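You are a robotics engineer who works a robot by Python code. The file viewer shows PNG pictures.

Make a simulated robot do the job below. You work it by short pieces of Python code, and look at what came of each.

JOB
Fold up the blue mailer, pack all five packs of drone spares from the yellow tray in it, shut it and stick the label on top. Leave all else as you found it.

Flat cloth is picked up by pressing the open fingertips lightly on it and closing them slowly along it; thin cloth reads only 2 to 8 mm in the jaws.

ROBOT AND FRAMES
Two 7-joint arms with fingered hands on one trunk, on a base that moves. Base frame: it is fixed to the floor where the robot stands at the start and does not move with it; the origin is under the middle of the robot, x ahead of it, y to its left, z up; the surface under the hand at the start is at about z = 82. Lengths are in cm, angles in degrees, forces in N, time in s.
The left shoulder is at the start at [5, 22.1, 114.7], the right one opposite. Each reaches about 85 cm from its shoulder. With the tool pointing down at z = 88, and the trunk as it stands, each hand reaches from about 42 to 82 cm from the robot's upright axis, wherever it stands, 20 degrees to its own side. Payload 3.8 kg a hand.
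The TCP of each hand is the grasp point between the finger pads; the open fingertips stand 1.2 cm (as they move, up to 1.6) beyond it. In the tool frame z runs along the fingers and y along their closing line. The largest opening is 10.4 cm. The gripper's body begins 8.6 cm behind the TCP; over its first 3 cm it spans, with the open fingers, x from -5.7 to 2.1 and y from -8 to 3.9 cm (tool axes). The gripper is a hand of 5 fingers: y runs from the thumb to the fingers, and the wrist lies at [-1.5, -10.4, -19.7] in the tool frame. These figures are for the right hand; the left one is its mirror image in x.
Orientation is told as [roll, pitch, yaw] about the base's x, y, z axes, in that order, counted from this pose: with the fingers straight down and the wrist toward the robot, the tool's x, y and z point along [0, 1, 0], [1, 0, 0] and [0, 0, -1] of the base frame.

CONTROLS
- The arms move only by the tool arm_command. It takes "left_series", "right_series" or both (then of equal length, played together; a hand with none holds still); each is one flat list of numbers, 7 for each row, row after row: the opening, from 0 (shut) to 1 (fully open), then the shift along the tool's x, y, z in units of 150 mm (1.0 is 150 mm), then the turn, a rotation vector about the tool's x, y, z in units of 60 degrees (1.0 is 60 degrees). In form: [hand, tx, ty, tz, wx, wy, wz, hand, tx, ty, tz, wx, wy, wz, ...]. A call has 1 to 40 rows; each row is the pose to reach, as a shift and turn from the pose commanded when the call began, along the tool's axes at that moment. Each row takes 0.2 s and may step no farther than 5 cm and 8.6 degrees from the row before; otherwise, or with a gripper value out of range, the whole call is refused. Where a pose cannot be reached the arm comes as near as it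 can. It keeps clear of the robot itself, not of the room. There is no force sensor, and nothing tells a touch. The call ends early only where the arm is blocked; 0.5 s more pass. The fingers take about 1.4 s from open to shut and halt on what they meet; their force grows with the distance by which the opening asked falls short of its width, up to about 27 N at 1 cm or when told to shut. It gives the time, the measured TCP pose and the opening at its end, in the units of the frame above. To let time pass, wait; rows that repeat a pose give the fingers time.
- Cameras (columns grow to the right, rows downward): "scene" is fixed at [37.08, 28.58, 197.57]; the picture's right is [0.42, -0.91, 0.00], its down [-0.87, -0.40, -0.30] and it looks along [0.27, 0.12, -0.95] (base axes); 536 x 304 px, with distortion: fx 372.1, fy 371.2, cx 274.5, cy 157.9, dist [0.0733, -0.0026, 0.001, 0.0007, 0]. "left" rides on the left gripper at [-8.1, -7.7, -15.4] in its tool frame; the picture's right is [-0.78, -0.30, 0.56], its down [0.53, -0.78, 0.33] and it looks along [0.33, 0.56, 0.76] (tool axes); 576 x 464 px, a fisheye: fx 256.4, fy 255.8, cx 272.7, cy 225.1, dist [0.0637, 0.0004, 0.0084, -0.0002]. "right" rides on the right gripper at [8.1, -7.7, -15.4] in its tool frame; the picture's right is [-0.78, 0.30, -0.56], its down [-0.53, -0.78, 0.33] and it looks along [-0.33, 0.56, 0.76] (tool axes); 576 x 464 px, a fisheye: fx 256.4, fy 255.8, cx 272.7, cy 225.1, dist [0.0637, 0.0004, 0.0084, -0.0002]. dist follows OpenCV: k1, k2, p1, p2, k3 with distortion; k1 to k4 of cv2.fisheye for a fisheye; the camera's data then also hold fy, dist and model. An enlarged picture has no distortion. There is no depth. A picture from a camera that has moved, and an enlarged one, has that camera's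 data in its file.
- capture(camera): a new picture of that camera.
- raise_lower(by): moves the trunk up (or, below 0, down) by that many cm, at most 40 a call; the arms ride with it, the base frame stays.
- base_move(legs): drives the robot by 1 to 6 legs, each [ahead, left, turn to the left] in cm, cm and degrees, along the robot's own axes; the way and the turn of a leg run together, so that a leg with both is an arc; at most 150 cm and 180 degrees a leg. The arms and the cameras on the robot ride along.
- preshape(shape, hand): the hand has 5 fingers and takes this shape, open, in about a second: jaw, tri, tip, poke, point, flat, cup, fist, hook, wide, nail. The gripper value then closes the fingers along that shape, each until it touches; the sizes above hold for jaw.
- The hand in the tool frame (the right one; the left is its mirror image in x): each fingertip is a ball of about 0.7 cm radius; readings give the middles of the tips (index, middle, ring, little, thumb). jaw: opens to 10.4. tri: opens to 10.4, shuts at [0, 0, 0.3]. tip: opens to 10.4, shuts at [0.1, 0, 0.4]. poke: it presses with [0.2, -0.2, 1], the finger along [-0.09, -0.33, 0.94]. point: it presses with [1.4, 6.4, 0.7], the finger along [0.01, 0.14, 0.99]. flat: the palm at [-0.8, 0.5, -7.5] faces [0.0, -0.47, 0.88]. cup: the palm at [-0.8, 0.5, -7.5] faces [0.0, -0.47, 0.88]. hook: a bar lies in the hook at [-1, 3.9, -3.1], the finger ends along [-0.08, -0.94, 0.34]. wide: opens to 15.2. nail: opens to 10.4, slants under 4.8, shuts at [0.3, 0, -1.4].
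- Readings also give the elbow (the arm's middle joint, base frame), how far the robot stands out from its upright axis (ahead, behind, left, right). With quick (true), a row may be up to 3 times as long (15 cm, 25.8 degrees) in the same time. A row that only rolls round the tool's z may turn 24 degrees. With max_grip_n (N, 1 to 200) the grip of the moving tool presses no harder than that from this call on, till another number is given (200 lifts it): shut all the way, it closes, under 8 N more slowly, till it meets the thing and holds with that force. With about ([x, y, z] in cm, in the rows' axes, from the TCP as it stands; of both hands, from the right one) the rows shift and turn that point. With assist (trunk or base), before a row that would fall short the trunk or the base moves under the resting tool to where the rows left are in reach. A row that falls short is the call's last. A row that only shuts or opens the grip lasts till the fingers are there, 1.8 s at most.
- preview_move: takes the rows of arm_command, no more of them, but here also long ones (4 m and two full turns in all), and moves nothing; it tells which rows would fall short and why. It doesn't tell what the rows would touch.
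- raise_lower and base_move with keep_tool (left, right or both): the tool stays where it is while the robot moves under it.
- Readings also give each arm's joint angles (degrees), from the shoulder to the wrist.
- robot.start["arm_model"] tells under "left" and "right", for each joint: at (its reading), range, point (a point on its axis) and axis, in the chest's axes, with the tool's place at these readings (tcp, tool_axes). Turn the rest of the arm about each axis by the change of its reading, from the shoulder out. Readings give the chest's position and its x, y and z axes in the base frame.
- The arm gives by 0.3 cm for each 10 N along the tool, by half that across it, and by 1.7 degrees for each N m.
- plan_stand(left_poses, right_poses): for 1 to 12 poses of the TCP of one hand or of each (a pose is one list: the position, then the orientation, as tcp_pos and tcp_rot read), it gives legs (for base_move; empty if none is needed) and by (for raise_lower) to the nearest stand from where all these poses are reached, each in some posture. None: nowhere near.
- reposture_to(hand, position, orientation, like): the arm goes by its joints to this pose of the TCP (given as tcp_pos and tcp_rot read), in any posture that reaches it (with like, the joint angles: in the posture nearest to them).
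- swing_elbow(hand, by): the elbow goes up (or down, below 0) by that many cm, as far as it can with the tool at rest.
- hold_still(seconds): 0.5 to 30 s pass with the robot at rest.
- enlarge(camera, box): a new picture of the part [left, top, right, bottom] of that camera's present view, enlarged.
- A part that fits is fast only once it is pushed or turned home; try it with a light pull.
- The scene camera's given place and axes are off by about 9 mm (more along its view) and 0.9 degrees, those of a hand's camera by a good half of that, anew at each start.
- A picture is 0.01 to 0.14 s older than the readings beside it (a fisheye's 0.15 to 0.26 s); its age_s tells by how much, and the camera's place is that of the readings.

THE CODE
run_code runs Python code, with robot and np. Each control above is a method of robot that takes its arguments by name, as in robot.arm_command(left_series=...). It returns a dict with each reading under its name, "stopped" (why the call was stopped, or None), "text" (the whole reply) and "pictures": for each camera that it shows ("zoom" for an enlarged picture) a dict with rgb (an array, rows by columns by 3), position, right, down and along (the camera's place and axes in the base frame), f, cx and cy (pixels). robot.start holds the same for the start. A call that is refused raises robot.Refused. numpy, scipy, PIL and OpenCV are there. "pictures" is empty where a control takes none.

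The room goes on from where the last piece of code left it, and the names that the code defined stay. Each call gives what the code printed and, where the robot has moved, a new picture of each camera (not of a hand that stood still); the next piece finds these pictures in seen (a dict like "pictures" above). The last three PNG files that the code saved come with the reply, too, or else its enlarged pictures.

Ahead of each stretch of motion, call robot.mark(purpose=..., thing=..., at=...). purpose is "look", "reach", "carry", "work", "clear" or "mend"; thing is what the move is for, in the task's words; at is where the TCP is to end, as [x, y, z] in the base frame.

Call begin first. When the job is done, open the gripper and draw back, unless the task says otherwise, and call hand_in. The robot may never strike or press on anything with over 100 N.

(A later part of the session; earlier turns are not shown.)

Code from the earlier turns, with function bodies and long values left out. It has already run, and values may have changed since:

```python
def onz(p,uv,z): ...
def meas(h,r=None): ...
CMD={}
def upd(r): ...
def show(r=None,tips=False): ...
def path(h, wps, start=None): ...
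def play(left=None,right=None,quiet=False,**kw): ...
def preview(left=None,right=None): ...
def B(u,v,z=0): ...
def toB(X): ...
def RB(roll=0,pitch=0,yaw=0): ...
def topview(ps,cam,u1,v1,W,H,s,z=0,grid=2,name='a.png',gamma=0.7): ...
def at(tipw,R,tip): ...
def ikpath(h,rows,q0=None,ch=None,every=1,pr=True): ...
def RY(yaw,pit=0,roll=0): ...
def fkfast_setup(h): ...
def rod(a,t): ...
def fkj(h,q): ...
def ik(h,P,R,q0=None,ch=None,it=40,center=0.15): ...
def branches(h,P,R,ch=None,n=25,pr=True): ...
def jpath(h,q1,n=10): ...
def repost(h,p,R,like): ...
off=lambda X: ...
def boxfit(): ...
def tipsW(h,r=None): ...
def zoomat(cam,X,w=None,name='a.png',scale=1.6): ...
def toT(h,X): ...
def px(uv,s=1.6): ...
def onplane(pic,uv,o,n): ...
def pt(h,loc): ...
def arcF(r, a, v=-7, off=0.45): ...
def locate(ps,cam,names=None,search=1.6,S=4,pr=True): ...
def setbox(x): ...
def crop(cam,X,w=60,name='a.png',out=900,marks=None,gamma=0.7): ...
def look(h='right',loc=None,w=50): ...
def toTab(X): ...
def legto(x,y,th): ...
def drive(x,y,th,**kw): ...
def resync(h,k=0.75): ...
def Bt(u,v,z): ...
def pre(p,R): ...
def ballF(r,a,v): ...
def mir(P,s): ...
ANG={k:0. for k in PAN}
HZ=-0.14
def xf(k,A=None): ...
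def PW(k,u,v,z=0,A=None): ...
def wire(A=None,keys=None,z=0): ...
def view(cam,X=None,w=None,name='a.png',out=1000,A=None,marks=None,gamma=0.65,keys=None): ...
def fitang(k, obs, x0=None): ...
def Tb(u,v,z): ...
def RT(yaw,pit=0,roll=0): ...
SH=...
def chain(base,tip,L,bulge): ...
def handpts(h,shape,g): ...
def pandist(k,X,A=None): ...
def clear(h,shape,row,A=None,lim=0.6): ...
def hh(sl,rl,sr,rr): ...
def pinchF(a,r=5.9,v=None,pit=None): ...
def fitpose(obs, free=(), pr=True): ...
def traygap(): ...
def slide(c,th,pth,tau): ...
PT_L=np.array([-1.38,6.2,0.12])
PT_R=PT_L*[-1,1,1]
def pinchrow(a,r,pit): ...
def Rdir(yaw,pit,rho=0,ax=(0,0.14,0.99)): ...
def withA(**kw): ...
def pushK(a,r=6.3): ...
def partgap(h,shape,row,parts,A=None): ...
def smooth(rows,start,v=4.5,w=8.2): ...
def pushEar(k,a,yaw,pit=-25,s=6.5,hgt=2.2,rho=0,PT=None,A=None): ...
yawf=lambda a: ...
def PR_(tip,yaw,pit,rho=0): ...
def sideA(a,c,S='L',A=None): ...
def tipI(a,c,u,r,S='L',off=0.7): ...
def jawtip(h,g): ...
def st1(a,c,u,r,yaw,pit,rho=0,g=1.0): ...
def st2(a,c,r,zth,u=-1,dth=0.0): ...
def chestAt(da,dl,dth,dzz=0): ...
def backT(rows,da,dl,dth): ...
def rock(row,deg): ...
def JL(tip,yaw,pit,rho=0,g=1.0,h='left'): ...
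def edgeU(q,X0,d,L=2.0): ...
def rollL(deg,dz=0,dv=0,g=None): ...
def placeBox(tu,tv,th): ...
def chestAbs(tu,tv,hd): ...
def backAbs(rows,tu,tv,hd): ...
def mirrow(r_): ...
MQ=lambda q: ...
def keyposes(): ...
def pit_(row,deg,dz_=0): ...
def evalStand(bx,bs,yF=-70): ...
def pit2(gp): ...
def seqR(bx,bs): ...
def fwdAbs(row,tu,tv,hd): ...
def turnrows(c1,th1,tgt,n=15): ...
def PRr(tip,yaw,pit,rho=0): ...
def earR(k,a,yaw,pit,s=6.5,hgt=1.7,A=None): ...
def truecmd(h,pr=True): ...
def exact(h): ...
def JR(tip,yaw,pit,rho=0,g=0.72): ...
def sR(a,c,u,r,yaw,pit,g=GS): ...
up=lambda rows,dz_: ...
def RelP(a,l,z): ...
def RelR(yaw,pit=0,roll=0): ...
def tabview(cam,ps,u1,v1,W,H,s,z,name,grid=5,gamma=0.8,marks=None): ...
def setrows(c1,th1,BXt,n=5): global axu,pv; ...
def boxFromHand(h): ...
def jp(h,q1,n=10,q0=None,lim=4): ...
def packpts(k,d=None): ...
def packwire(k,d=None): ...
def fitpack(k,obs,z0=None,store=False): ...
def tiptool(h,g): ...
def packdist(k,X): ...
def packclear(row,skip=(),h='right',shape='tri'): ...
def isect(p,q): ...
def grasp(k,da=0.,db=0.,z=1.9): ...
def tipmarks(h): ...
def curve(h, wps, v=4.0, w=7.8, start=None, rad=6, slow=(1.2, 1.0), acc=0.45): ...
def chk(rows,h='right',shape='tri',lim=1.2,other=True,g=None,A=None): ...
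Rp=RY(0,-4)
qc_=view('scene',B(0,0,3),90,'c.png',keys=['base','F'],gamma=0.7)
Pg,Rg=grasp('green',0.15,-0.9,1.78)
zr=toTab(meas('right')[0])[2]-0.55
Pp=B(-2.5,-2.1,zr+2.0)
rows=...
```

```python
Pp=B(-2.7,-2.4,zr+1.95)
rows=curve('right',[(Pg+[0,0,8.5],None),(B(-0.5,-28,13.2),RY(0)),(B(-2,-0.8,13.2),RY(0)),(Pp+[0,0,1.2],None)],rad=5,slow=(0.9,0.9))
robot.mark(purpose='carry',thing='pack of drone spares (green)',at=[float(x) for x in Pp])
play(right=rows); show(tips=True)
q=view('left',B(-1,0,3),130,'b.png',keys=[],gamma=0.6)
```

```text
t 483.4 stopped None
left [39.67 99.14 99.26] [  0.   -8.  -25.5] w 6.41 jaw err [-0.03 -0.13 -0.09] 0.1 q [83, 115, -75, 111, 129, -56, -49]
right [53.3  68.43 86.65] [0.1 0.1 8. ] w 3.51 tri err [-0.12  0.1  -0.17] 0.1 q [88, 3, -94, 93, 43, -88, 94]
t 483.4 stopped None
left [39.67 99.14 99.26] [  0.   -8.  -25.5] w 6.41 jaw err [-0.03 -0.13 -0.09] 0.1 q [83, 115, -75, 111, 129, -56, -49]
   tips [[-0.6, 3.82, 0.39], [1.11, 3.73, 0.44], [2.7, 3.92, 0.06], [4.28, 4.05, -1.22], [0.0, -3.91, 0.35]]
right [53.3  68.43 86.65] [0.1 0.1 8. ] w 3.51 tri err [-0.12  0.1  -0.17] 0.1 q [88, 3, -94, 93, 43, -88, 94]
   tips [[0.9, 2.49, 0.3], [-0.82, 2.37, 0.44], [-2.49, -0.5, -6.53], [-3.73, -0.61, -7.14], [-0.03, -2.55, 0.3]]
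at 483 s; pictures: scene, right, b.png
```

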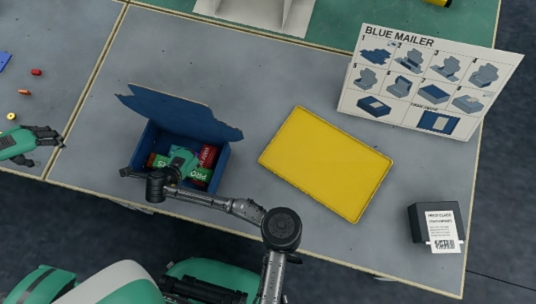

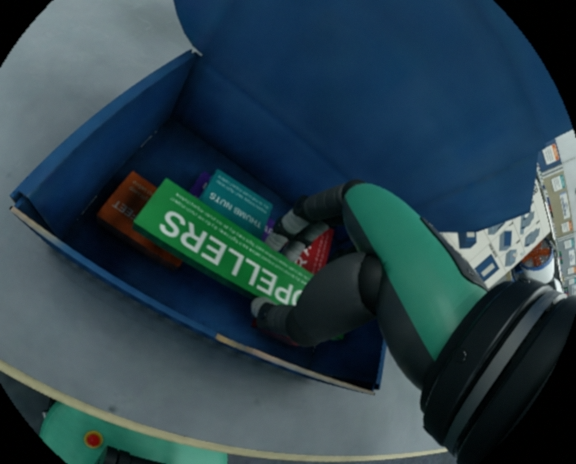

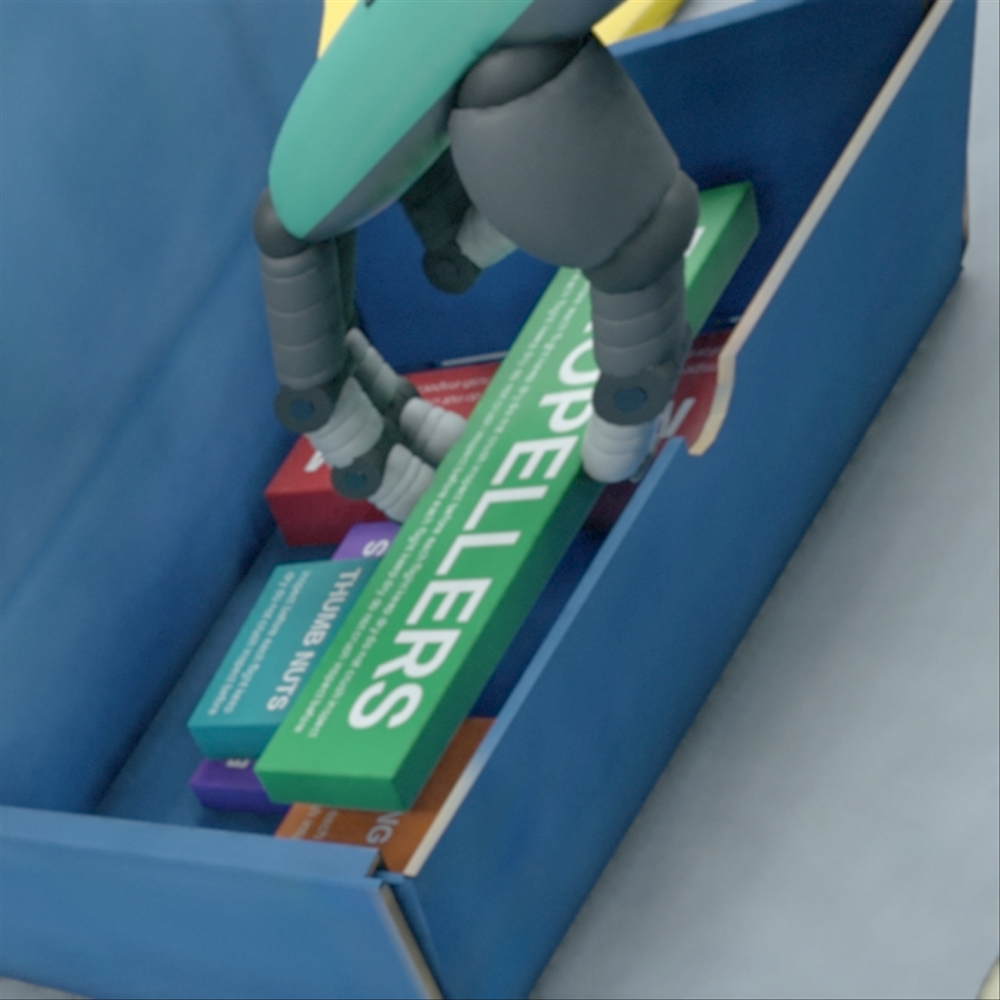

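```python
Pp=B(-2.6,-2.15,zr+2.0); Rp=RY(0,0,-1.5)
print(toB(Pp+Rp@[10,0,0]),toB(Pp+Rp@[-8,0,0]))
robot.mark(purpose='carry',thing='pack of drone spares (green)',at=[float(x) for x in Pp])
play(right=[[Pp+[0,0,0.55],RY(0,0,-0.8),0],[Pp+[0,0,0.15],Rp,0],[Pp,Rp,0],[Pp,Rp,0.46]]); show(tips=True)
q=view('left',B(-1,0,3),130,'b.png',keys=['F','K'],gamma=0.6)
print(PT_L,PT_R,JL,JR); print(SH['point'],SH['nail'])
```

```text
[-2.6   7.85  3.06] [ -2.6  -10.15   3.53]
t 485.5 stopped None
left [39.68 99.14 99.3 ] [  0.   -8.  -25.5] w 6.41 jaw err [-0.02 -0.13 -0.05] 0.1 q [83, 115, -75, 111, 129, -56, -49]
right [53.48 68.6  85.56] [-1.5  0.1  8.1] w 4.78 tri err [-0.    0.01 -0.11] 0.1 q [88, 1, -95, 91, 42, -88, 93]
t 485.5 stopped None
left [39.68 99.14 99.3 ] [  0.   -8.  -25.5] w 6.41 jaw err [-0.02 -0.13 -0.05] 0.1 q [83, 115, -75, 111, 129, -56, -49]
   tips [[-0.6, 3.82, 0.39], [1.11, 3.73, 0.44], [2.7, 3.92, 0.06], [4.28, 4.05, -1.22], [0.0, -3.91, 0.35]]
right [53.48 68.6  85.56] [-1.5  0.1  8.1] w 4.78 tri err [-0.    0.01 -0.11] 0.1 q [88, 1, -95, 91, 42, -88, 93]
   tips [[0.93, 3.06, 0.38], [-0.77, 3.12, 0.4], [-2.48, -0.75, -5.73], [-3.6, -0.71, -6.31], [-0.07, -3.09, 0.35]]
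[-1.38  6.2   0.12] [1.38 6.2  0.12] <function JL at 0x7fe7b03cac00> <function JR at 0x7fe7b03c8fe0>
{0: [[1.44, 6.38, -0.12], [-0.88, -0.83, -5.17], [-2.49, -1.06, -5.71], [-3.73, -1.15, -5.98], [1.93, 3.26, -2.64]], 1: [[1.35, 6.15, 0.18], [-0.97, -0.7, -5.79], [-2.47, -0.88, -6.26], [-3.66, -0.97, -6.66], [1.79, 3.09, -2.7]]} {1: [[0.1, 5.85, 0.25], [-0.9, -0.3, -4.4], [-2.5, -0.75, -5.2], [-3.7, -0.85, -5.7], [0, -5.9, 0.2]], 0.75: [[0, 4.65, 0.35], [-0.9, -0.3, -4.65], [-2.5, -0.7, -5.4], [-3.7, -0.85, -6.1], [0, -4.65, 0.3]], 0.42: [[0.1, 2.87, -1.4], [-0.9, -0.4, -4.7], [-2.5, -0.7, -5.5], [-3.6, -0.8, -6.2], [0.1, -2.9, -1.5]], 0: [[0.5, 0.4, -1.5], [-0.9, -0.3, -5.8], [-2.4, -0.5, -6.6], [-3.7, -0.5, -7.2], [0.2, -0.8, -1.5]]}
at 485 s; pictures: scene, right, b.png
```

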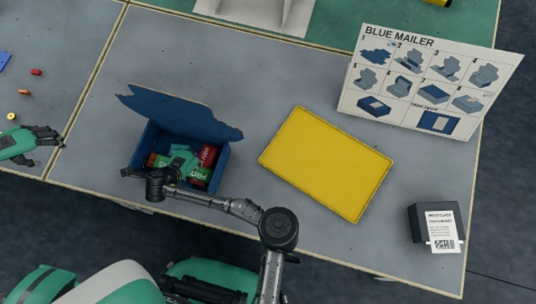

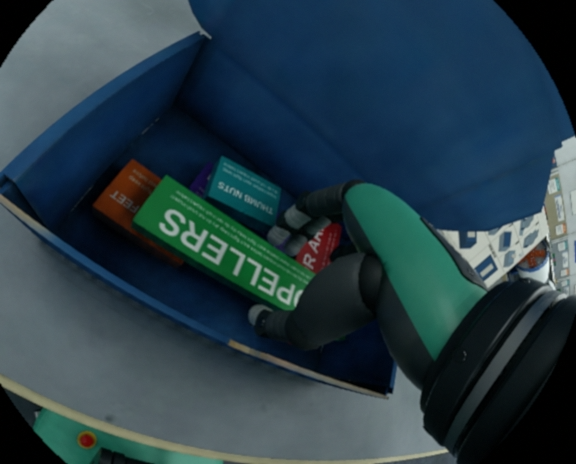

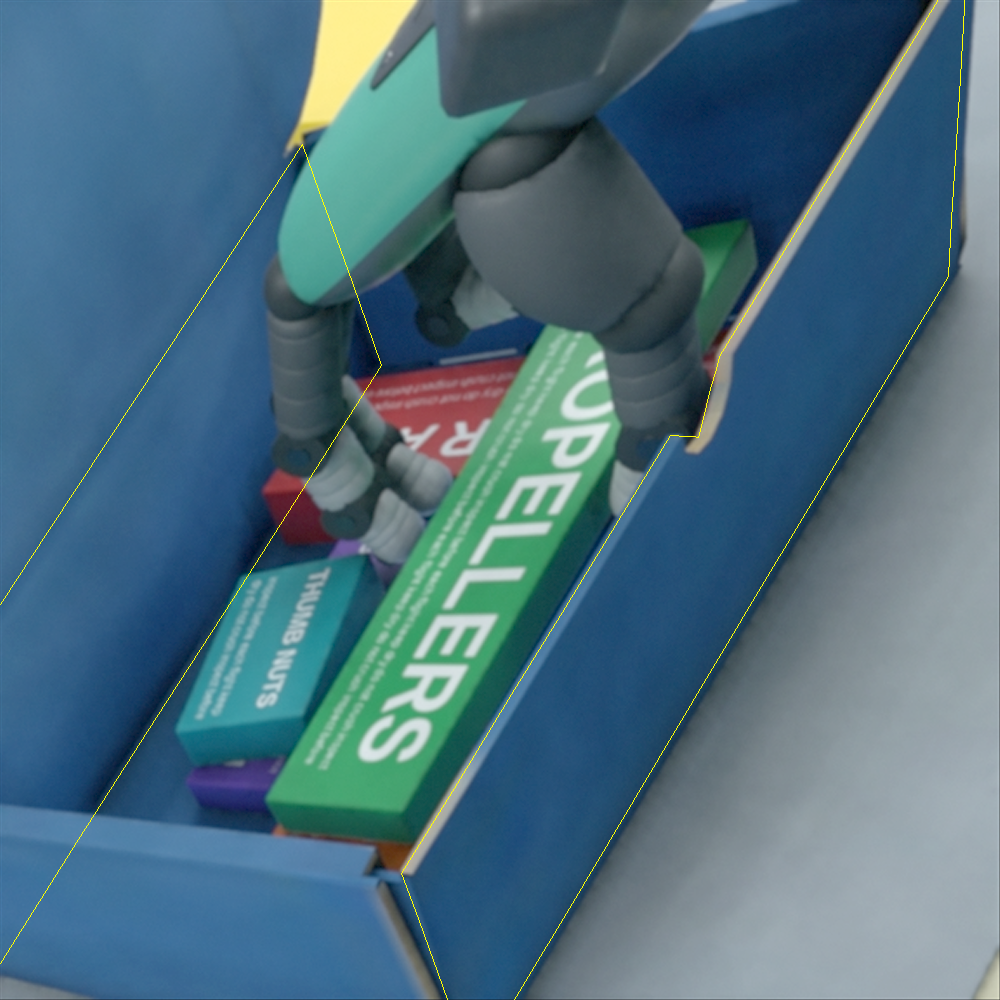

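```python
LK=['K','lid','tuck','DL','DR']
qa_=view('left',B(8,3,20),300,'a.png',keys=LK,gamma=0.7)
qb_=view('scene',B(6,0,18),150,'b.png',keys=LK+['F'],gamma=0.7)
qc_=view('right',None,None,'c.png',keys=LK+['F'],gamma=0.7)
```

```text
at 485 s; pictures: a.png, b.png, c.png
```

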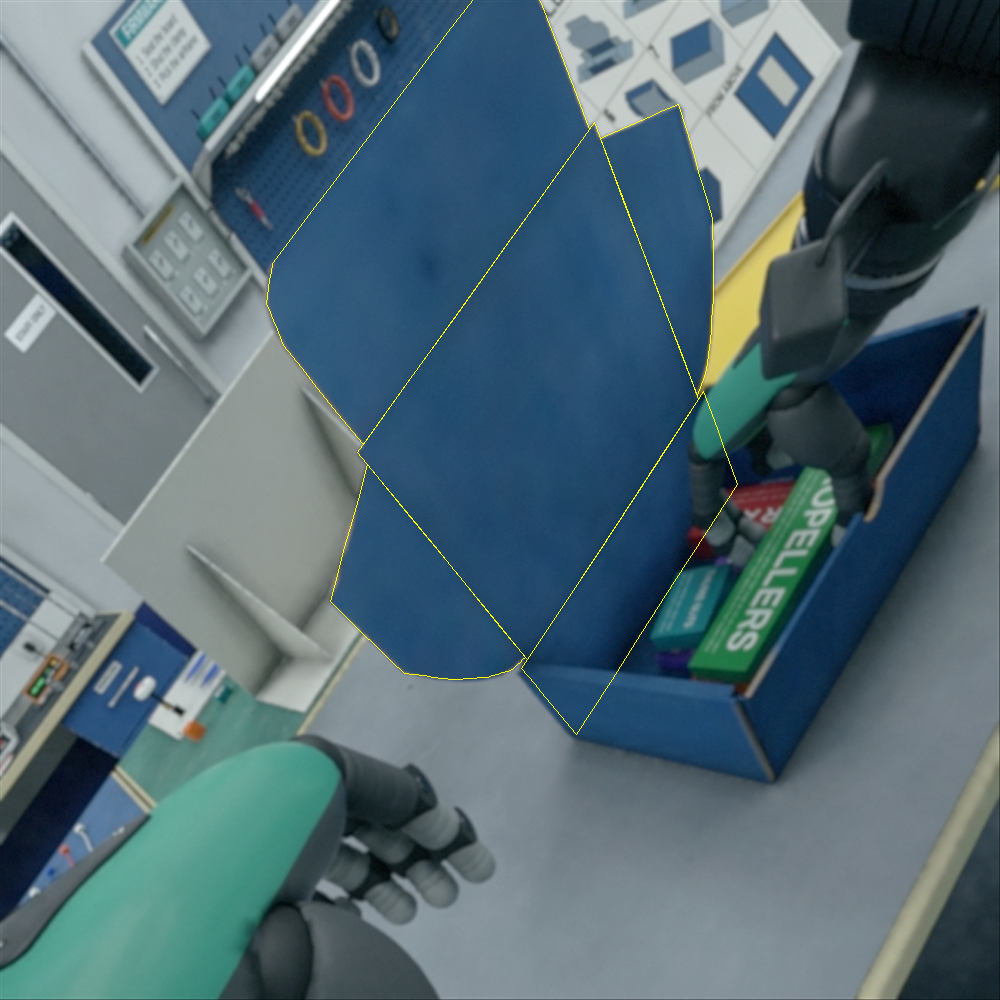

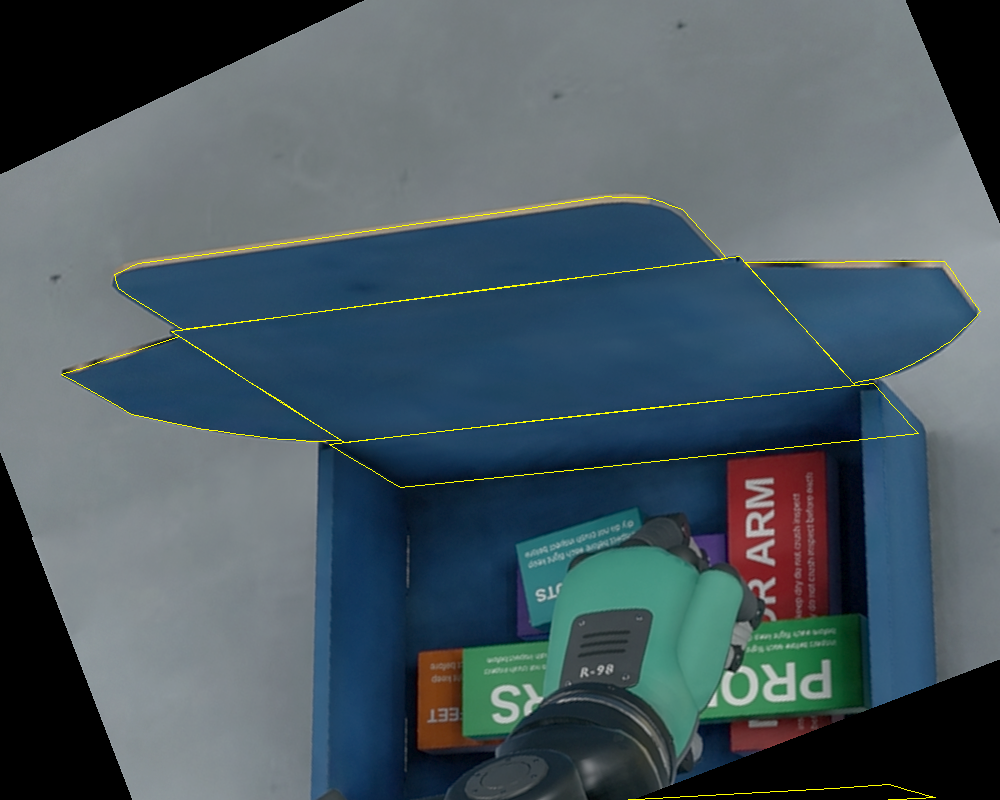

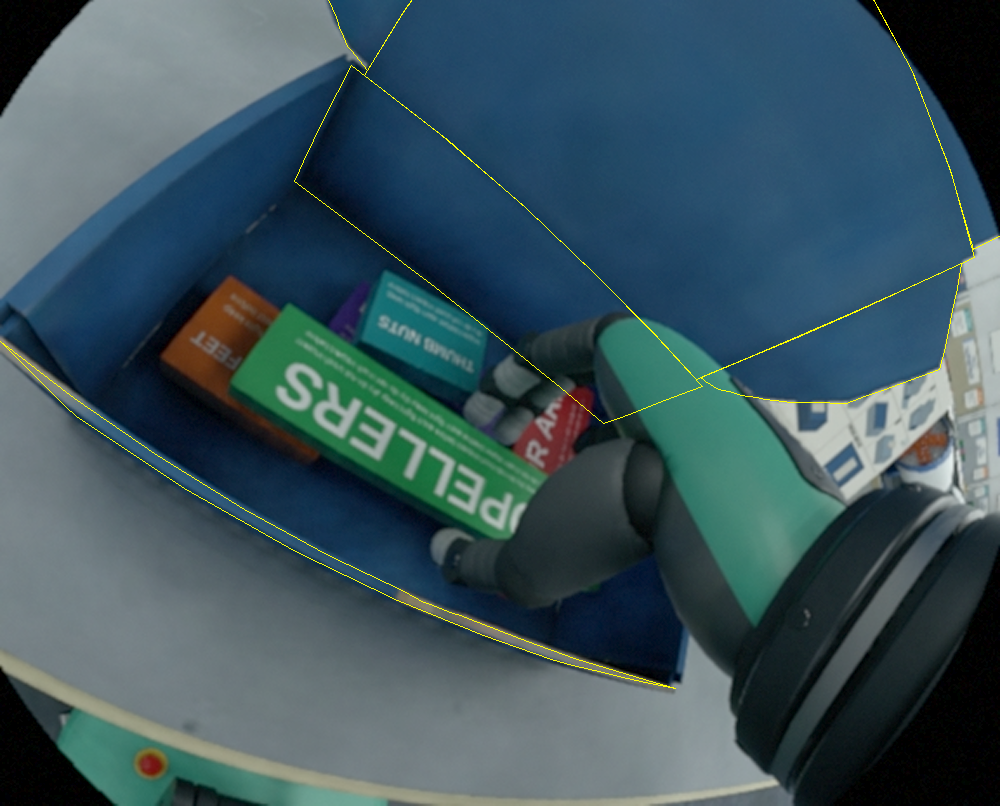

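```python
print(HZ)
VT=-2.5
def tuckrow(tau,phi,pit,g=0,r=5.6):
    A=withA(tuck=tau,lid=ANG['lid']+phi); R_=RY(0,pit)
    return [at(PW('tuck',31.95+r,VT,-0.14,A),R_,[0,0,0.35]),R_,g],A
r0,_=tuckrow(0,0,-22,0.45)
rowsA=curve('right',[(B(-2.4,-2.2,13),RY(0),0.46),(B(0,VT,31.8),RY(0,-22),0.46),(r0[0]+[0,0,1.7],r0[1],0.46),(r0[0],r0[1],0.46)],rad=3.5)
chk(rowsA,lim=1.5)
q=ikpath('right',rowsA)
rowsB=[]
for tau,phi,pit in [(8,2,-25),(20,4,-31),(32,5,-39),(44,5,-47),(56,5,-55),(68,5,-63),(79,5,-70),(88,5,-76),(93,5,-79)]:
    r_,A=tuckrow(tau,phi,pit); rowsB.append(r_); q=ikpath('right',[r_],q,pr=False)
    print(tau,toB(r_[0]).round(1),q.round(),clear('right','tri',r_,A,lim=0.8))
def idx(h,g,shape):
    S,N=handpts(h,shape,g); return S[N=='idxT'][0,:3]
for h,s,sh in (('right',-1,'tri'),('left',1,'jaw')):
    qq=q if h=='right' else None; cur=rowsB[-1] if h=='right' else CMD['left']
    R_=RY(-s*35,-40); tip=idx(h,0.8,sh)
    wps=[(at(B(10,s*19.5,16),R_,tip),R_,0.8),(at(B(3,s*12.7,18),R_,tip),R_,0.8),(at(B(-4,s*12.7,10.5),R_,tip),R_,0.8)]
    for w in wps:
        rows=path(h,[w],cur); qq=ikpath(h,rows,qq); cur=rows[-1]
    if h=='right': w=(B(-6,2,12),RY(0,-49),0.5)
    else: w=(B(9.5,4,6),RY(-86,0),0.8)
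    rows=path(h,[w],cur); qq=ikpath(h,rows,qq); cur=rows[-1]
```

```text
-0.14
0 [-2.6 -2.2  4.9] 0.46 F:th2 0.8 F:th3 0.8 
1 [-2.5 -2.2  7.2] 0.46 F:th2 1.5 
2 [-2.4 -2.2 10.8] 0.46  
3 [-2.1 -2.2 14.8] 0.46  
4 [-1.7 -2.3 18.7] 0.46  
5 [-1.2 -2.4 22.7] 0.46  
6 [-0.7 -2.4 26.6] 0.46  
7 [ 0.3 -2.5 30.4] 0.46  
8 [ 3.9 -2.5 31.6] 0.46  
9 [ 6.9 -2.5 31.4] 0.46 tuck:idxT 1.0 tuck:midT 0.9 
10 [ 8.6 -2.5 30.8] 0.46  
11 [ 8.8 -2.5 29.6] 0.46  
right max err 0.00 end q [116, 1, -89, 81, 49, -85, 82] elbow [ 44.98  33.33 123.26]
right max err 0.00 end q [116, 1, -89, 81, 49, -85, 82] elbow [ 44.98  33.33 123.26]
8 [ 7.2 -2.5 29.5] [117.   2. -90.  86.  46. -87.  86.] tuck:idx3 0.2 tuck:idxT -0.2 tuck:mid3 0.3 tuck:midT -0.2 tuck:th3 0.7 tuck:thT -0.1
20 [ 5.3 -2.5 29.1] [117.   3. -92.  94.  40. -90.  93.] tuck:idx3 0.3 tuck:idxT -0.1 tuck:mid3 0.4 tuck:midT -0.1 tuck:th3 0.6 tuck:thT -0.1
32 [ 3.9 -2.5 28.5] [115.   3. -95. 100.  31. -95.  98.] tuck:idx3 0.4 tuck:idxT -0.1 tuck:mid3 0.4 tuck:midT -0.1 tuck:th3 0.5 tuck:thT -0.1
44 [ 3.  -2.5 27.7] [ 110.    3.  -96.  104.   18. -100.   99.] tuck:idx3 0.4 tuck:idxT -0.1 tuck:mid3 0.5 tuck:midT -0.1 tuck:th3 0.5 tuck:thT -0.1
56 [ 2.2 -2.5 26.7] [  97.    2.  -93.  106.   -4. -105.   92.] tuck:idx3 0.5 tuck:idxT -0.1 tuck:mid3 0.5 tuck:midT -0.1 tuck:th3 0.4 tuck:thT -0.1
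68 [ 1.7 -2.5 25.6] [ 70.   2. -81. 106. -38. -97.  74.] tuck:idx3 0.5 tuck:idxT -0.1 tuck:mid3 0.6 tuck:midT -0.2 tuck:th3 0.3 tuck:thT -0.1
79 [ 1.5 -2.5 24.5] [ 51.  -1. -73. 104. -61. -82.  69.] tuck:idx3 0.6 tuck:idxT -0.2 tuck:mid3 0.6 tuck:midT -0.2 tuck:th3 0.2 tuck:thT -0.1
88 [ 1.4 -2.5 23.6] [ 44.  -1. -71. 101. -74. -75.  73.] tuck:idx3 0.6 tuck:idxT -0.2 tuck:mid3 0.6 tuck:midT -0.2 tuck:th3 0.2 tuck:thT -0.1
93 [ 1.4 -2.5 23.1] [ 42.  -1. -70.  99. -80. -73.  76.] tuck:idx3 0.6 tuck:idxT -0.2 tuck:mid3 0.6 tuck:midT -0.2 tuck:th2 0.8 tuck:th3 0.1 tuck:thT -0.1
right max err 0.00 end q [48, 54, -52, 119, 19, -28, 45] elbow [ 34.83   6.7  100.97]
right max err 0.00 end q [43, 45, -51, 132, 8, -46, 48] elbow [34.86 10.06 97.02]
right max err 0.00 end q [21, 46, -51, 138, -14, -42, 53] elbow [27.55  8.32 93.49]
right max err 0.00 end q [26, -12, -71, 99, -67, -81, 64] elbow [25.63 36.94 87.99]
left max err 0.11 end q [12, 61, 4, 91, 122, -43, -62] elbow [ 10.43  96.19 100.63]
left max err 0.00 end q [0, 39, 26, 116, 92, -55, -41] elbow [ 7.11 89.29 92.3 ]
left max err 0.00 end q [-13, 21, 35, 122, 93, -62, -57] elbow [ 1.45 81.14 88.7 ]
left max err 0.00 end q [73, 36, -54, 63, 97, -84, -69] elbow [ 31.2   89.13 105.13]
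at 485 s; pictures: none, as the robot has not moved
```

```python
rowsA=curve('right',[(B(-2.4,-2.2,13),RY(0),0.46),(B(0,VT,32.5),RY(0,-22),0.5),(r0[0]+[0,0,2.4]+(B(-0.6,0,0)-B(0,0,0)),r0[1],0.5),(r0[0],r0[1],0.4)],rad=3.5)
chk(rowsA,lim=1.5)
r=preview(right=rowsA+smooth(rowsB,rowsA[-1]))
print({k:v for k,v in r.items() if k not in('pictures','text')})
```

```text
0 [-2.6 -2.2  4.8] 0.46 F:th2 0.8 F:th3 0.8 
1 [-2.5 -2.2  6.9] 0.46 F:th2 1.3 F:th3 1.3 
2 [-2.5 -2.2 10.1] 0.46  
3 [-2.2 -2.2 13.9] 0.46  
4 [-1.8 -2.3 17.6] 0.47  
5 [-1.4 -2.3 21.3] 0.48  
6 [-0.9 -2.4 25. ] 0.48  
7 [-0.5 -2.4 28.6] 0.49  
8 [ 1.2 -2.5 31.8] 0.50  
9 [ 4.7 -2.5 32.2] 0.50  
10 [ 7.3 -2.5 31.9] 0.50  
11 [ 8.5 -2.5 30.7] 0.45  
12 [ 8.8 -2.5 29.6] 0.40  
right max err 0.00 end q [116, 1, -89, 81, 49, -85, 82] elbow [ 44.98  33.33 123.26]
every row is in reach
right fingertips at the last pose, as now bent (base frame): [[58.4, 69.8, 108.3], [58.6, 68.1, 108.3], [52.1, 65.5, 105.8], [51.8, 64.3, 105.9], [57.2, 68.8, 102.2]]
{'stopped': None, 'every row is in reach': '', 'right fingertips at the last pose, as now bent (base frame)': [[58.4, 69.8, 108.3], [58.6, 68.1, 108.3], [52.1, 65.5, 105.8], [51.8, 64.3, 105.9], [57.2, 68.8, 102.2]]}
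at 485 s; pictures: scene
```

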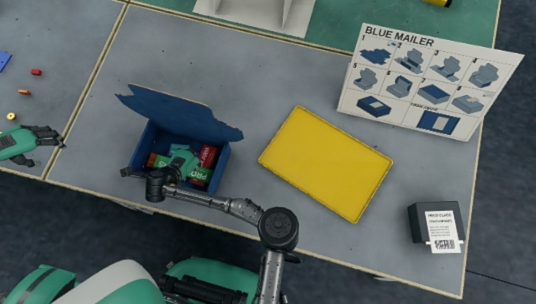

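```python
for r_ in rowsA: r_[2]=0.46
robot.mark(purpose='reach',thing='tuck flap of the blue mailer',at=[float(x) for x in r0[0]])
play(right=rowsA); show(tips=True)
qa_=view('right',meas('right')[0],200,'a.png',keys=LK,gamma=0.7,marks=tipmarks('right'))
qb_=view('scene',B(4,0,14),150,'b.png',keys=['F','tuck'],gamma=0.7,marks=tipmarks('right'))
qc_=view('left',B(8,-2,27),160,'c.png',keys=LK,gamma=0.7,marks=tipmarks('right'))
```

```text
t 488.7 stopped None
left [39.73 99.1  99.35] [  0.   -8.  -25.5] w 6.41 jaw err [ 0.03 -0.17  0.  ] 0.1 q [84, 115, -75, 111, 128, -56, -49]
right [ 64.7   69.84 111.85] [  0.1 -22.    8.1] w 4.78 tri err [-0.08  0.01 -0.07] 0.2 q [109, 1, -82, 81, 41, -89, 78]
t 488.7 stopped None
left [39.73 99.1  99.35] [  0.   -8.  -25.5] w 6.41 jaw err [ 0.03 -0.17  0.  ] 0.1 q [84, 115, -75, 111, 128, -56, -49]
   tips [[-0.6, 3.82, 0.39], [1.11, 3.73, 0.44], [2.7, 3.92, 0.06], [4.28, 4.05, -1.22], [0.0, -3.91, 0.35]]
right [ 64.7   69.84 111.85] [  0.1 -22.    8.1] w 4.78 tri err [-0.08  0.01 -0.07] 0.2 q [109, 1, -82, 81, 41, -89, 78]
   tips [[0.93, 3.06, 0.38], [-0.77, 3.12, 0.4], [-2.56, -0.69, -5.51], [-3.6, -0.77, -6.16], [-0.07, -3.09, 0.35]]
at 489 s; pictures: scene, right, a.png, b.png, c.png
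```

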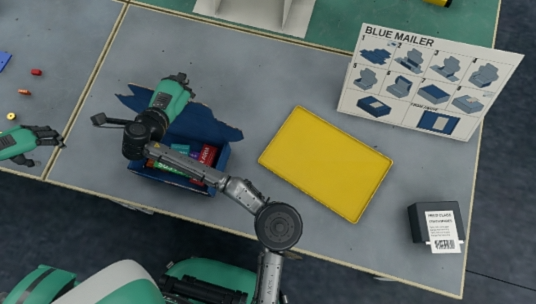

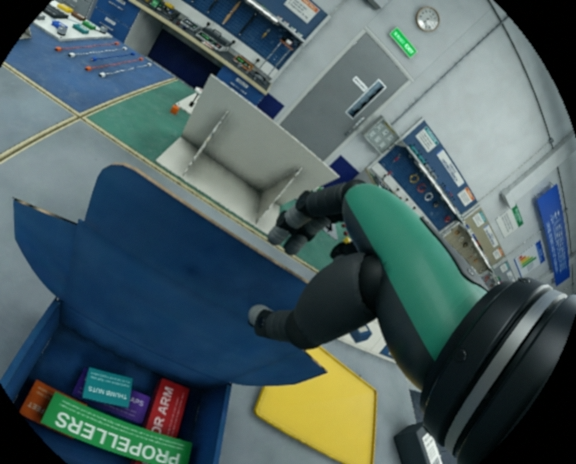

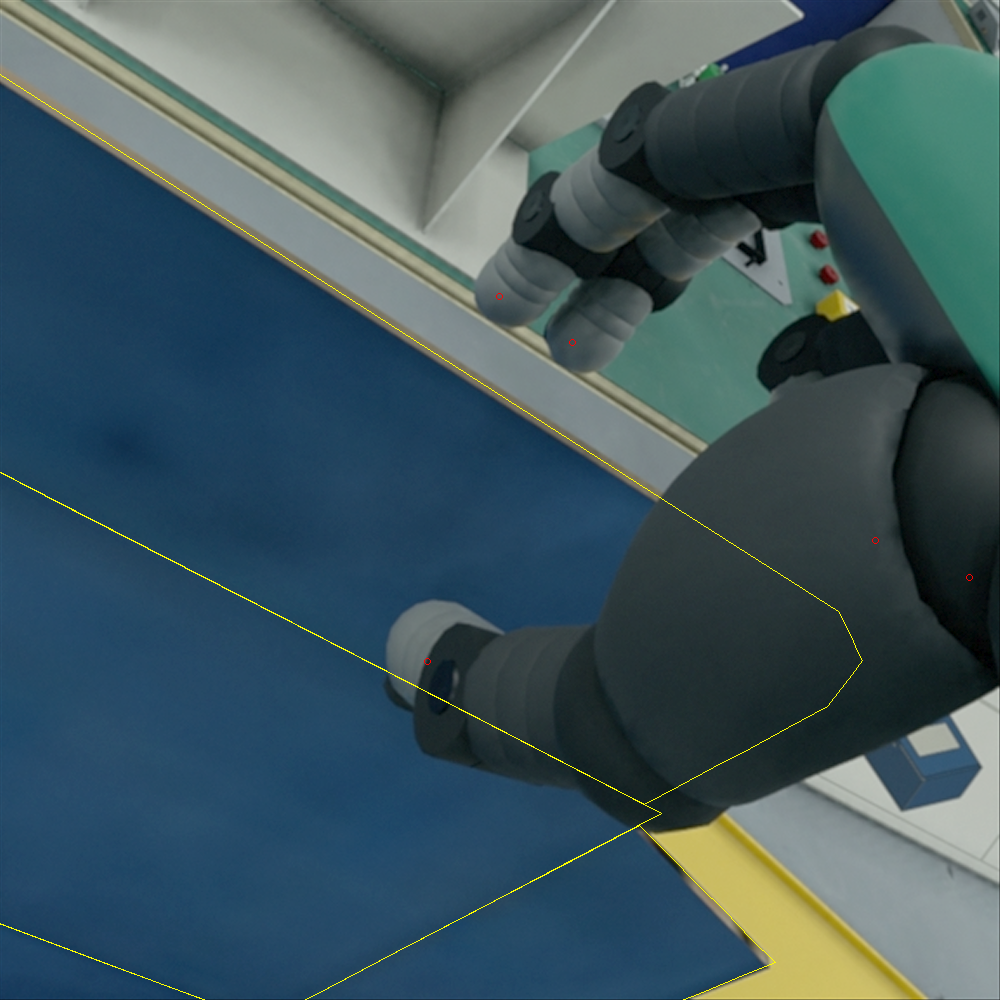

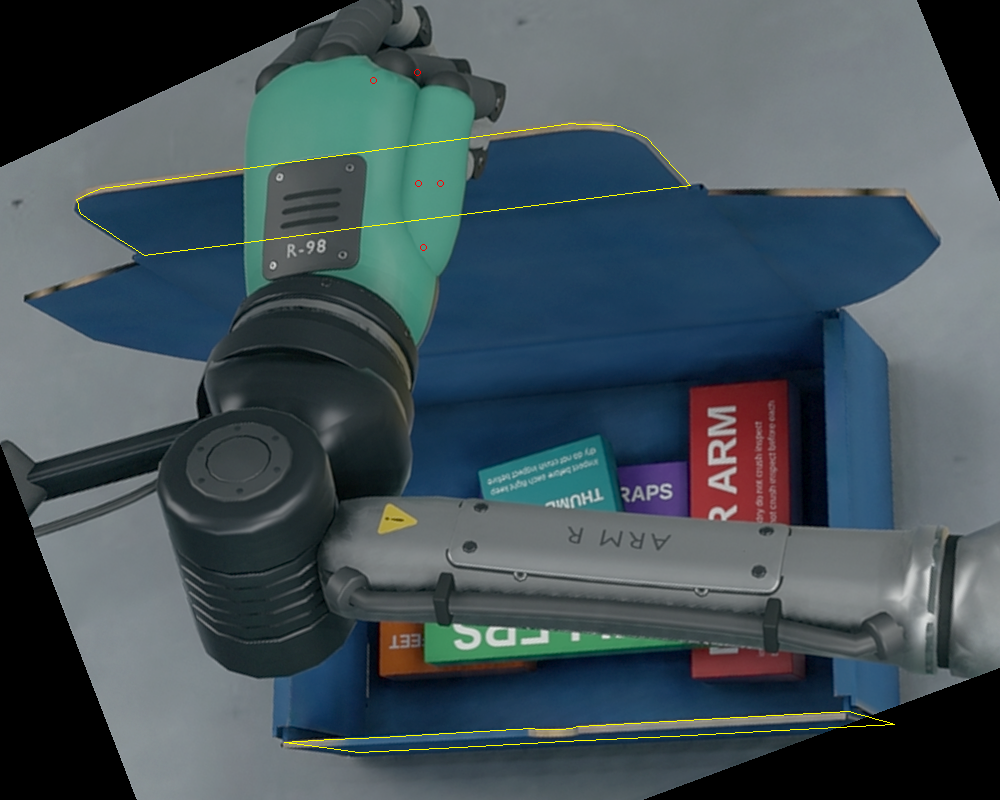

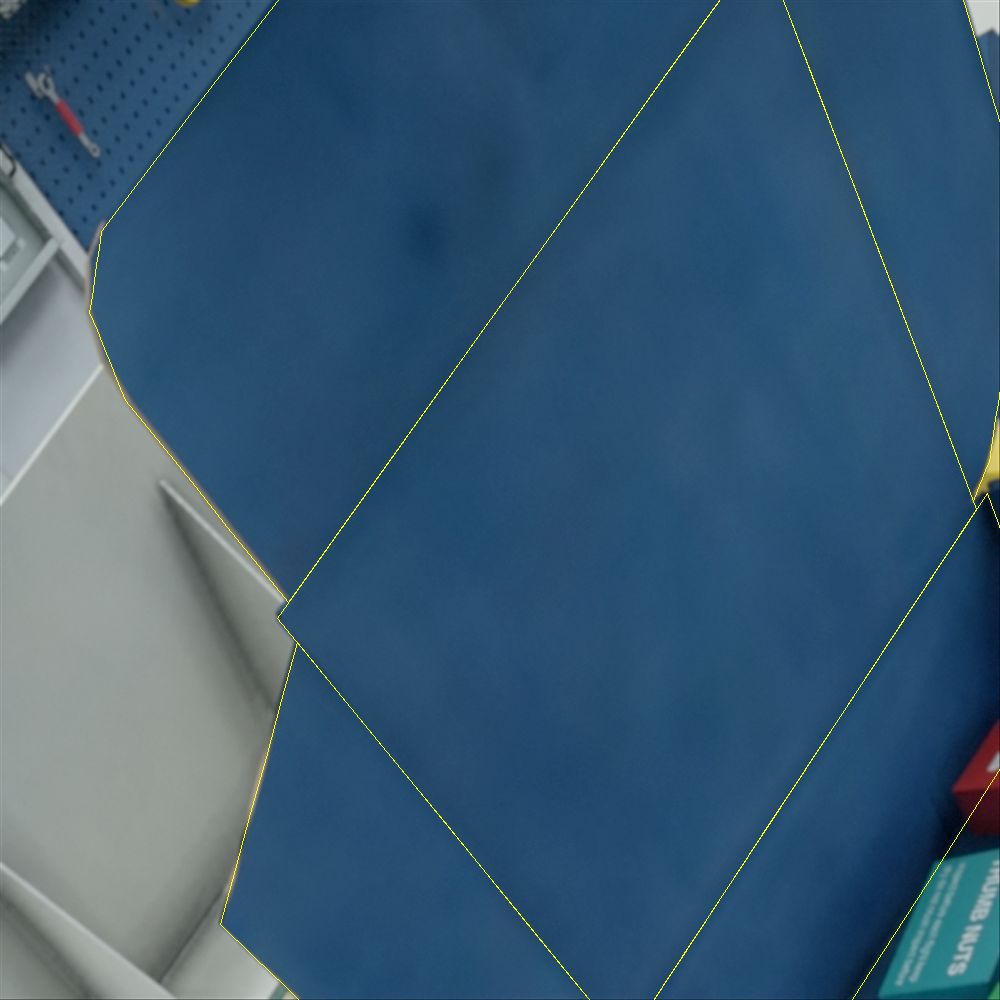

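```python
robot.mark(purpose='reach',thing='tuck flap of the blue mailer',at=[float(x) for x in r0[0]])
play(right=[[CMD['right'][0],CMD['right'][1],0.0]],max_grip_n=12); show(tips=True)
qa_=view('right',None,None,'a.png',keys=LK,gamma=0.7,marks=tipmarks('right'))
qc_=view('left',B(8,3,20),300,'c.png',keys=LK,gamma=0.7,marks=tipmarks('right'))
```

```text
t 491.0 stopped None
left [39.76 99.12 99.31] [  0.   -8.  -25.5] w 6.41 jaw err [ 0.06 -0.15 -0.04] 0.1 q [84, 115, -75, 111, 128, -56, -49]
right [ 64.83  69.86 112.02] [  0.2 -21.9   8.1] w 0.03 tri err [0.05 0.03 0.1 ] 0.3 q [109, 1, -82, 81, 41, -89, 78]
t 491.0 stopped None
left [39.76 99.12 99.31] [  0.   -8.  -25.5] w 6.41 jaw err [ 0.06 -0.15 -0.04] 0.1 q [84, 115, -75, 111, 128, -56, -49]
   tips [[-0.6, 3.82, 0.39], [1.11, 3.73, 0.44], [2.7, 3.92, 0.06], [4.28, 4.05, -1.22], [0.0, -3.91, 0.35]]
right [ 64.83  69.86 112.02] [  0.2 -21.9   8.1] w 0.03 tri err [0.05 0.03 0.1 ] 0.3 q [109, 1, -82, 81, 41, -89, 78]
   tips [[0.84, 0.6, 0.32], [-0.88, 0.57, 0.51], [-2.42, -0.74, -5.72], [-3.7, -0.78, -6.34], [0.02, -0.89, 0.34]]
at 491 s; pictures: scene, right, a.png, c.png
```

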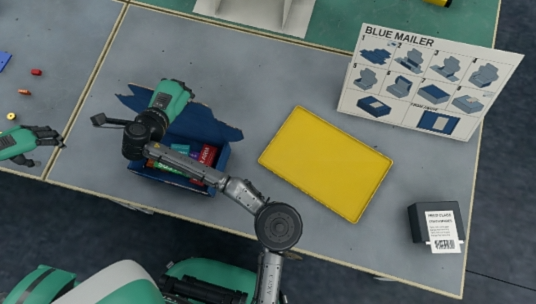

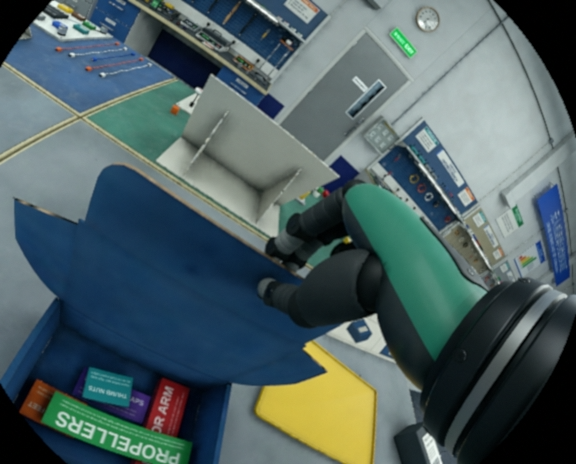

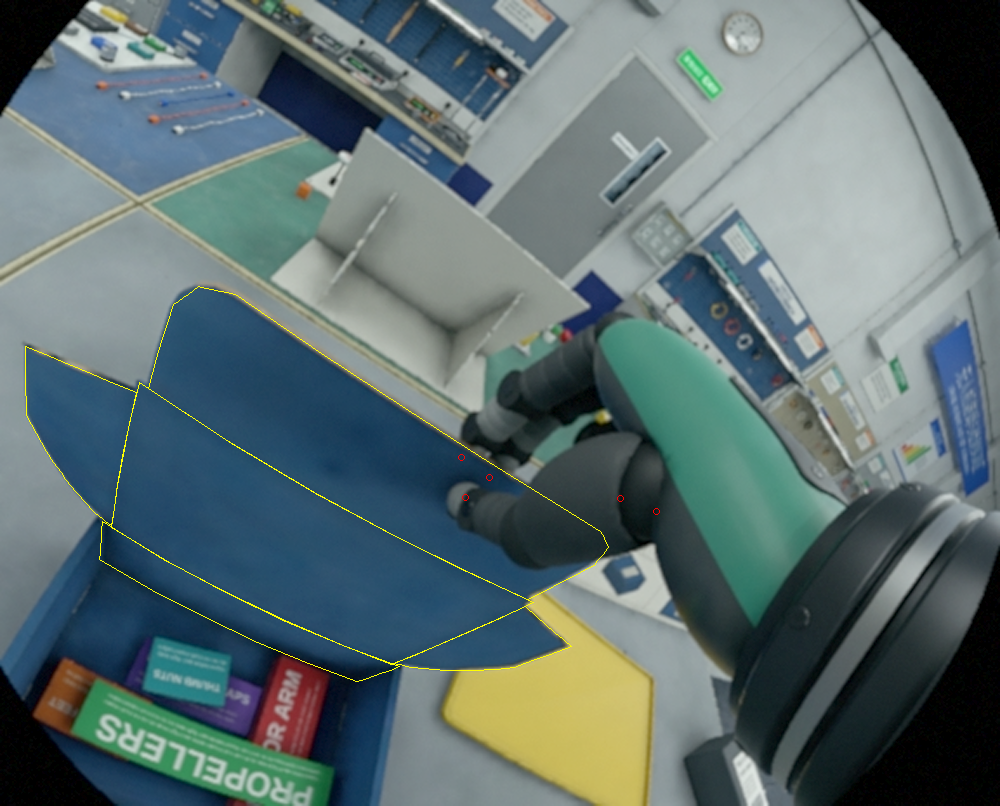

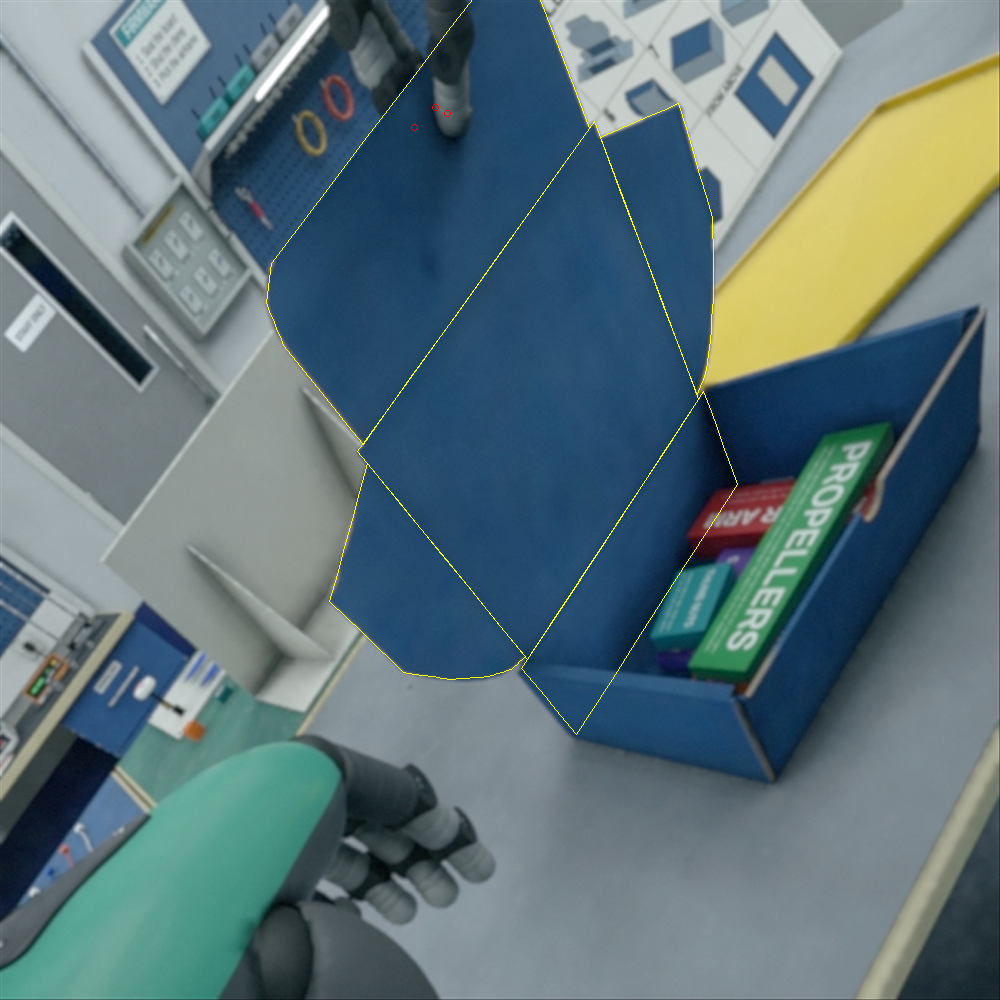

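```python
TIPT=np.array([0,-0.15,0.38])
pc=CMD['right'][0]+CMD['right'][1]@TIPT; pm=meas('right')[0]+meas('right')[1]@TIPT
print(toB(pc),toB(pm),toB(PW('tuck',31.95,VT,-0.14)))
rT=np.linalg.norm(toB(pm)-toB(PW('tuck',31.95,VT,-0.14))); off=pc-pm; print(rT,off)
def tuckrow(tau,phi,pit,g=0):
    A=withA(tuck=tau,lid=ANG['lid']+phi); R_=RY(0,pit)
    return [at(PW('tuck',31.95+rT,VT,-0.14,A),R_,TIPT)+off*max(0,1-tau/40),R_,g],A
seq=[(3,1.5,-24),(9,3.5,-28),(18,5,-33),(28,6,-39),(38,6,-45)]
rows=[tuckrow(*x)[0] for x in seq]; print([toB(r_[0]).round(2).tolist() for r_ in rows])
robot.mark(purpose='work',thing='tuck flap of the blue mailer',at=[float(x) for x in tuckrow(92,6,-78)[0][0]])
play(right=rows); show(tips=True)
A=tuckrow(*seq[-1])[1]
qc_=view('left',B(6,3,20),300,'c.png',keys=LK+['F'],A=A,gamma=0.7,marks=tipmarks('right'))
```

```text
[ 8.76 -2.5  29.17] [ 8.82 -2.47 29.26] [ 8.74 -2.5  23.65]
5.611174741269652 [-0.05 -0.03 -0.1 ]
[[7.97, -2.53, 29.58], [6.61, -2.52, 29.49], [5.18, -2.52, 29.2], [3.92, -2.51, 28.71], [3.11, -2.5, 28.12]]
t 492.5 stopped None
left [39.53 99.2  99.31] [  0.   -8.1 -25.5] w 6.41 jaw err [-0.17 -0.07 -0.04] 0.1 q [84, 115, -75, 111, 128, -56, -49]
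right [ 58.95  69.   110.98] [  0.9 -45.3   7.7] w 0.06 tri err [-0.24 -0.04  0.51] 0.8 q [110, 3, -94, 104, 20, -100, 98]
t 492.5 stopped None
left [39.53 99.2  99.31] [  0.   -8.1 -25.5] w 6.41 jaw err [-0.17 -0.07 -0.04] 0.1 q [84, 115, -75, 111, 128, -56, -49]
   tips [[-0.6, 3.82, 0.39], [1.11, 3.73, 0.44], [2.7, 3.92, 0.06], [4.28, 4.05, -1.22], [0.0, -3.91, 0.35]]
right [ 58.95  69.   110.98] [  0.9 -45.3   7.7] w 0.06 tri err [-0.24 -0.04  0.51] 0.8 q [110, 3, -94, 104, 20, -100, 98]
   tips [[0.94, 0.73, 0.45], [-1.04, 0.56, 0.49], [-2.51, -0.45, -6.48], [-3.69, -0.66, -7.03], [-0.08, -0.68, 0.26]]
at 492 s; pictures: scene, right, c.png
```

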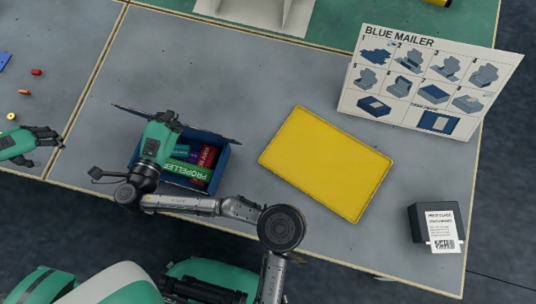

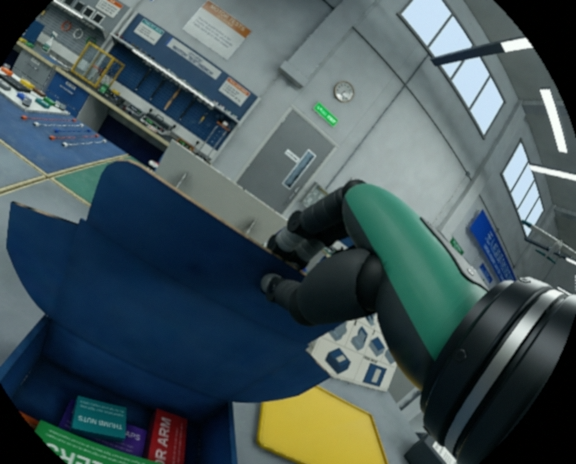

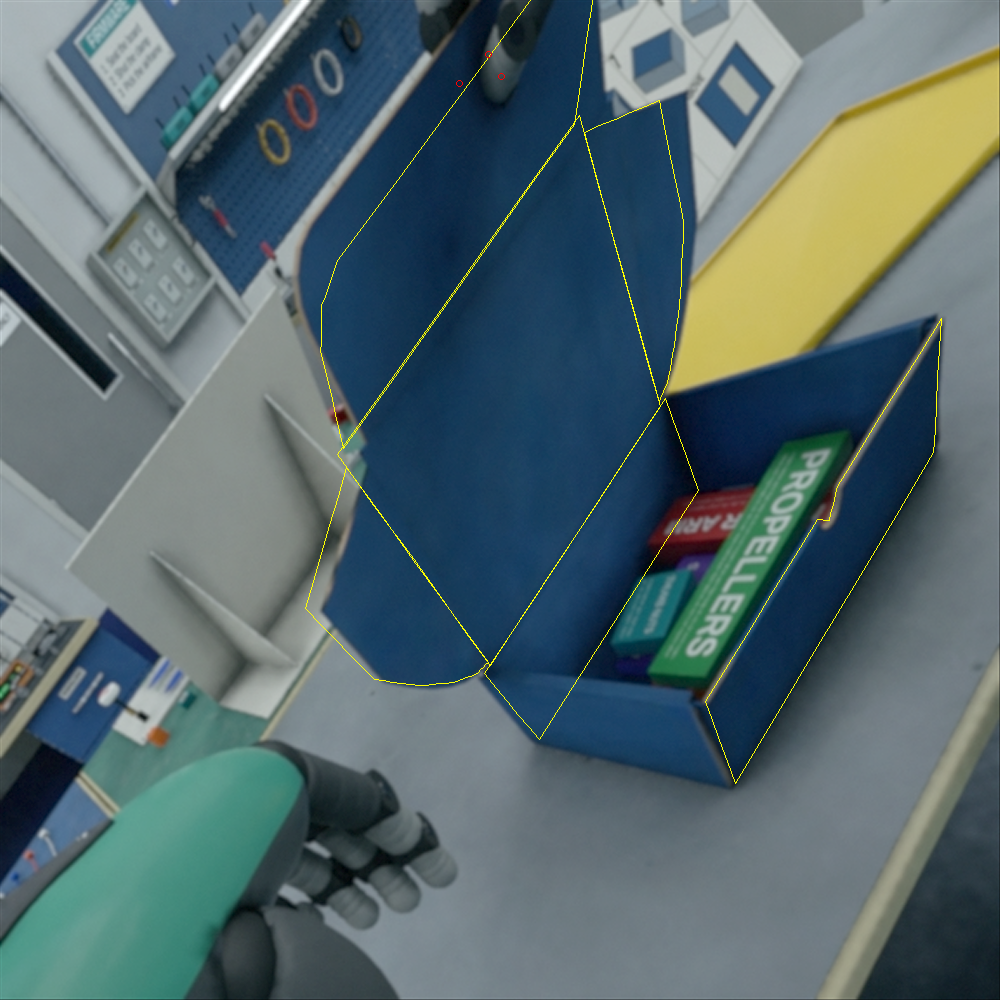

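```python
qa_=view('right',None,None,'a.png',keys=LK,A=withA(lid=14,tuck=3),gamma=0.7,marks=tipmarks('right'))
qb_=view('right',meas('right')[0],130,'b.png',keys=[],gamma=0.7,marks=tipmarks('right'))
qc_=view('left',B(6,8,24),200,'c.png',keys=LK,A=withA(lid=14,tuck=3),gamma=0.7,marks=tipmarks('right'))
r=upd(robot.capture(camera='scene')); show(tips=True)
```

```text
t 492.5 stopped None
left [39.53 99.2  99.31] [  0.   -8.1 -25.5] w 6.41 jaw err [-0.17 -0.07 -0.04] 0.1 q [84, 115, -75, 111, 128, -56, -49]
   tips [[-0.6, 3.82, 0.39], [1.11, 3.73, 0.44], [2.7, 3.92, 0.06], [4.28, 4.05, -1.22], [0.0, -3.91, 0.35]]
right [ 58.95  69.   110.98] [  0.9 -45.3   7.7] w 0.06 tri err [-0.24 -0.04  0.51] 0.8 q [110, 3, -94, 104, 20, -100, 98]
   tips [[0.94, 0.73, 0.45], [-1.04, 0.56, 0.49], [-2.51, -0.45, -6.48], [-3.69, -0.66, -7.03], [-0.08, -0.68, 0.26]]
at 492 s; pictures: a.png, b.png, c.png
```

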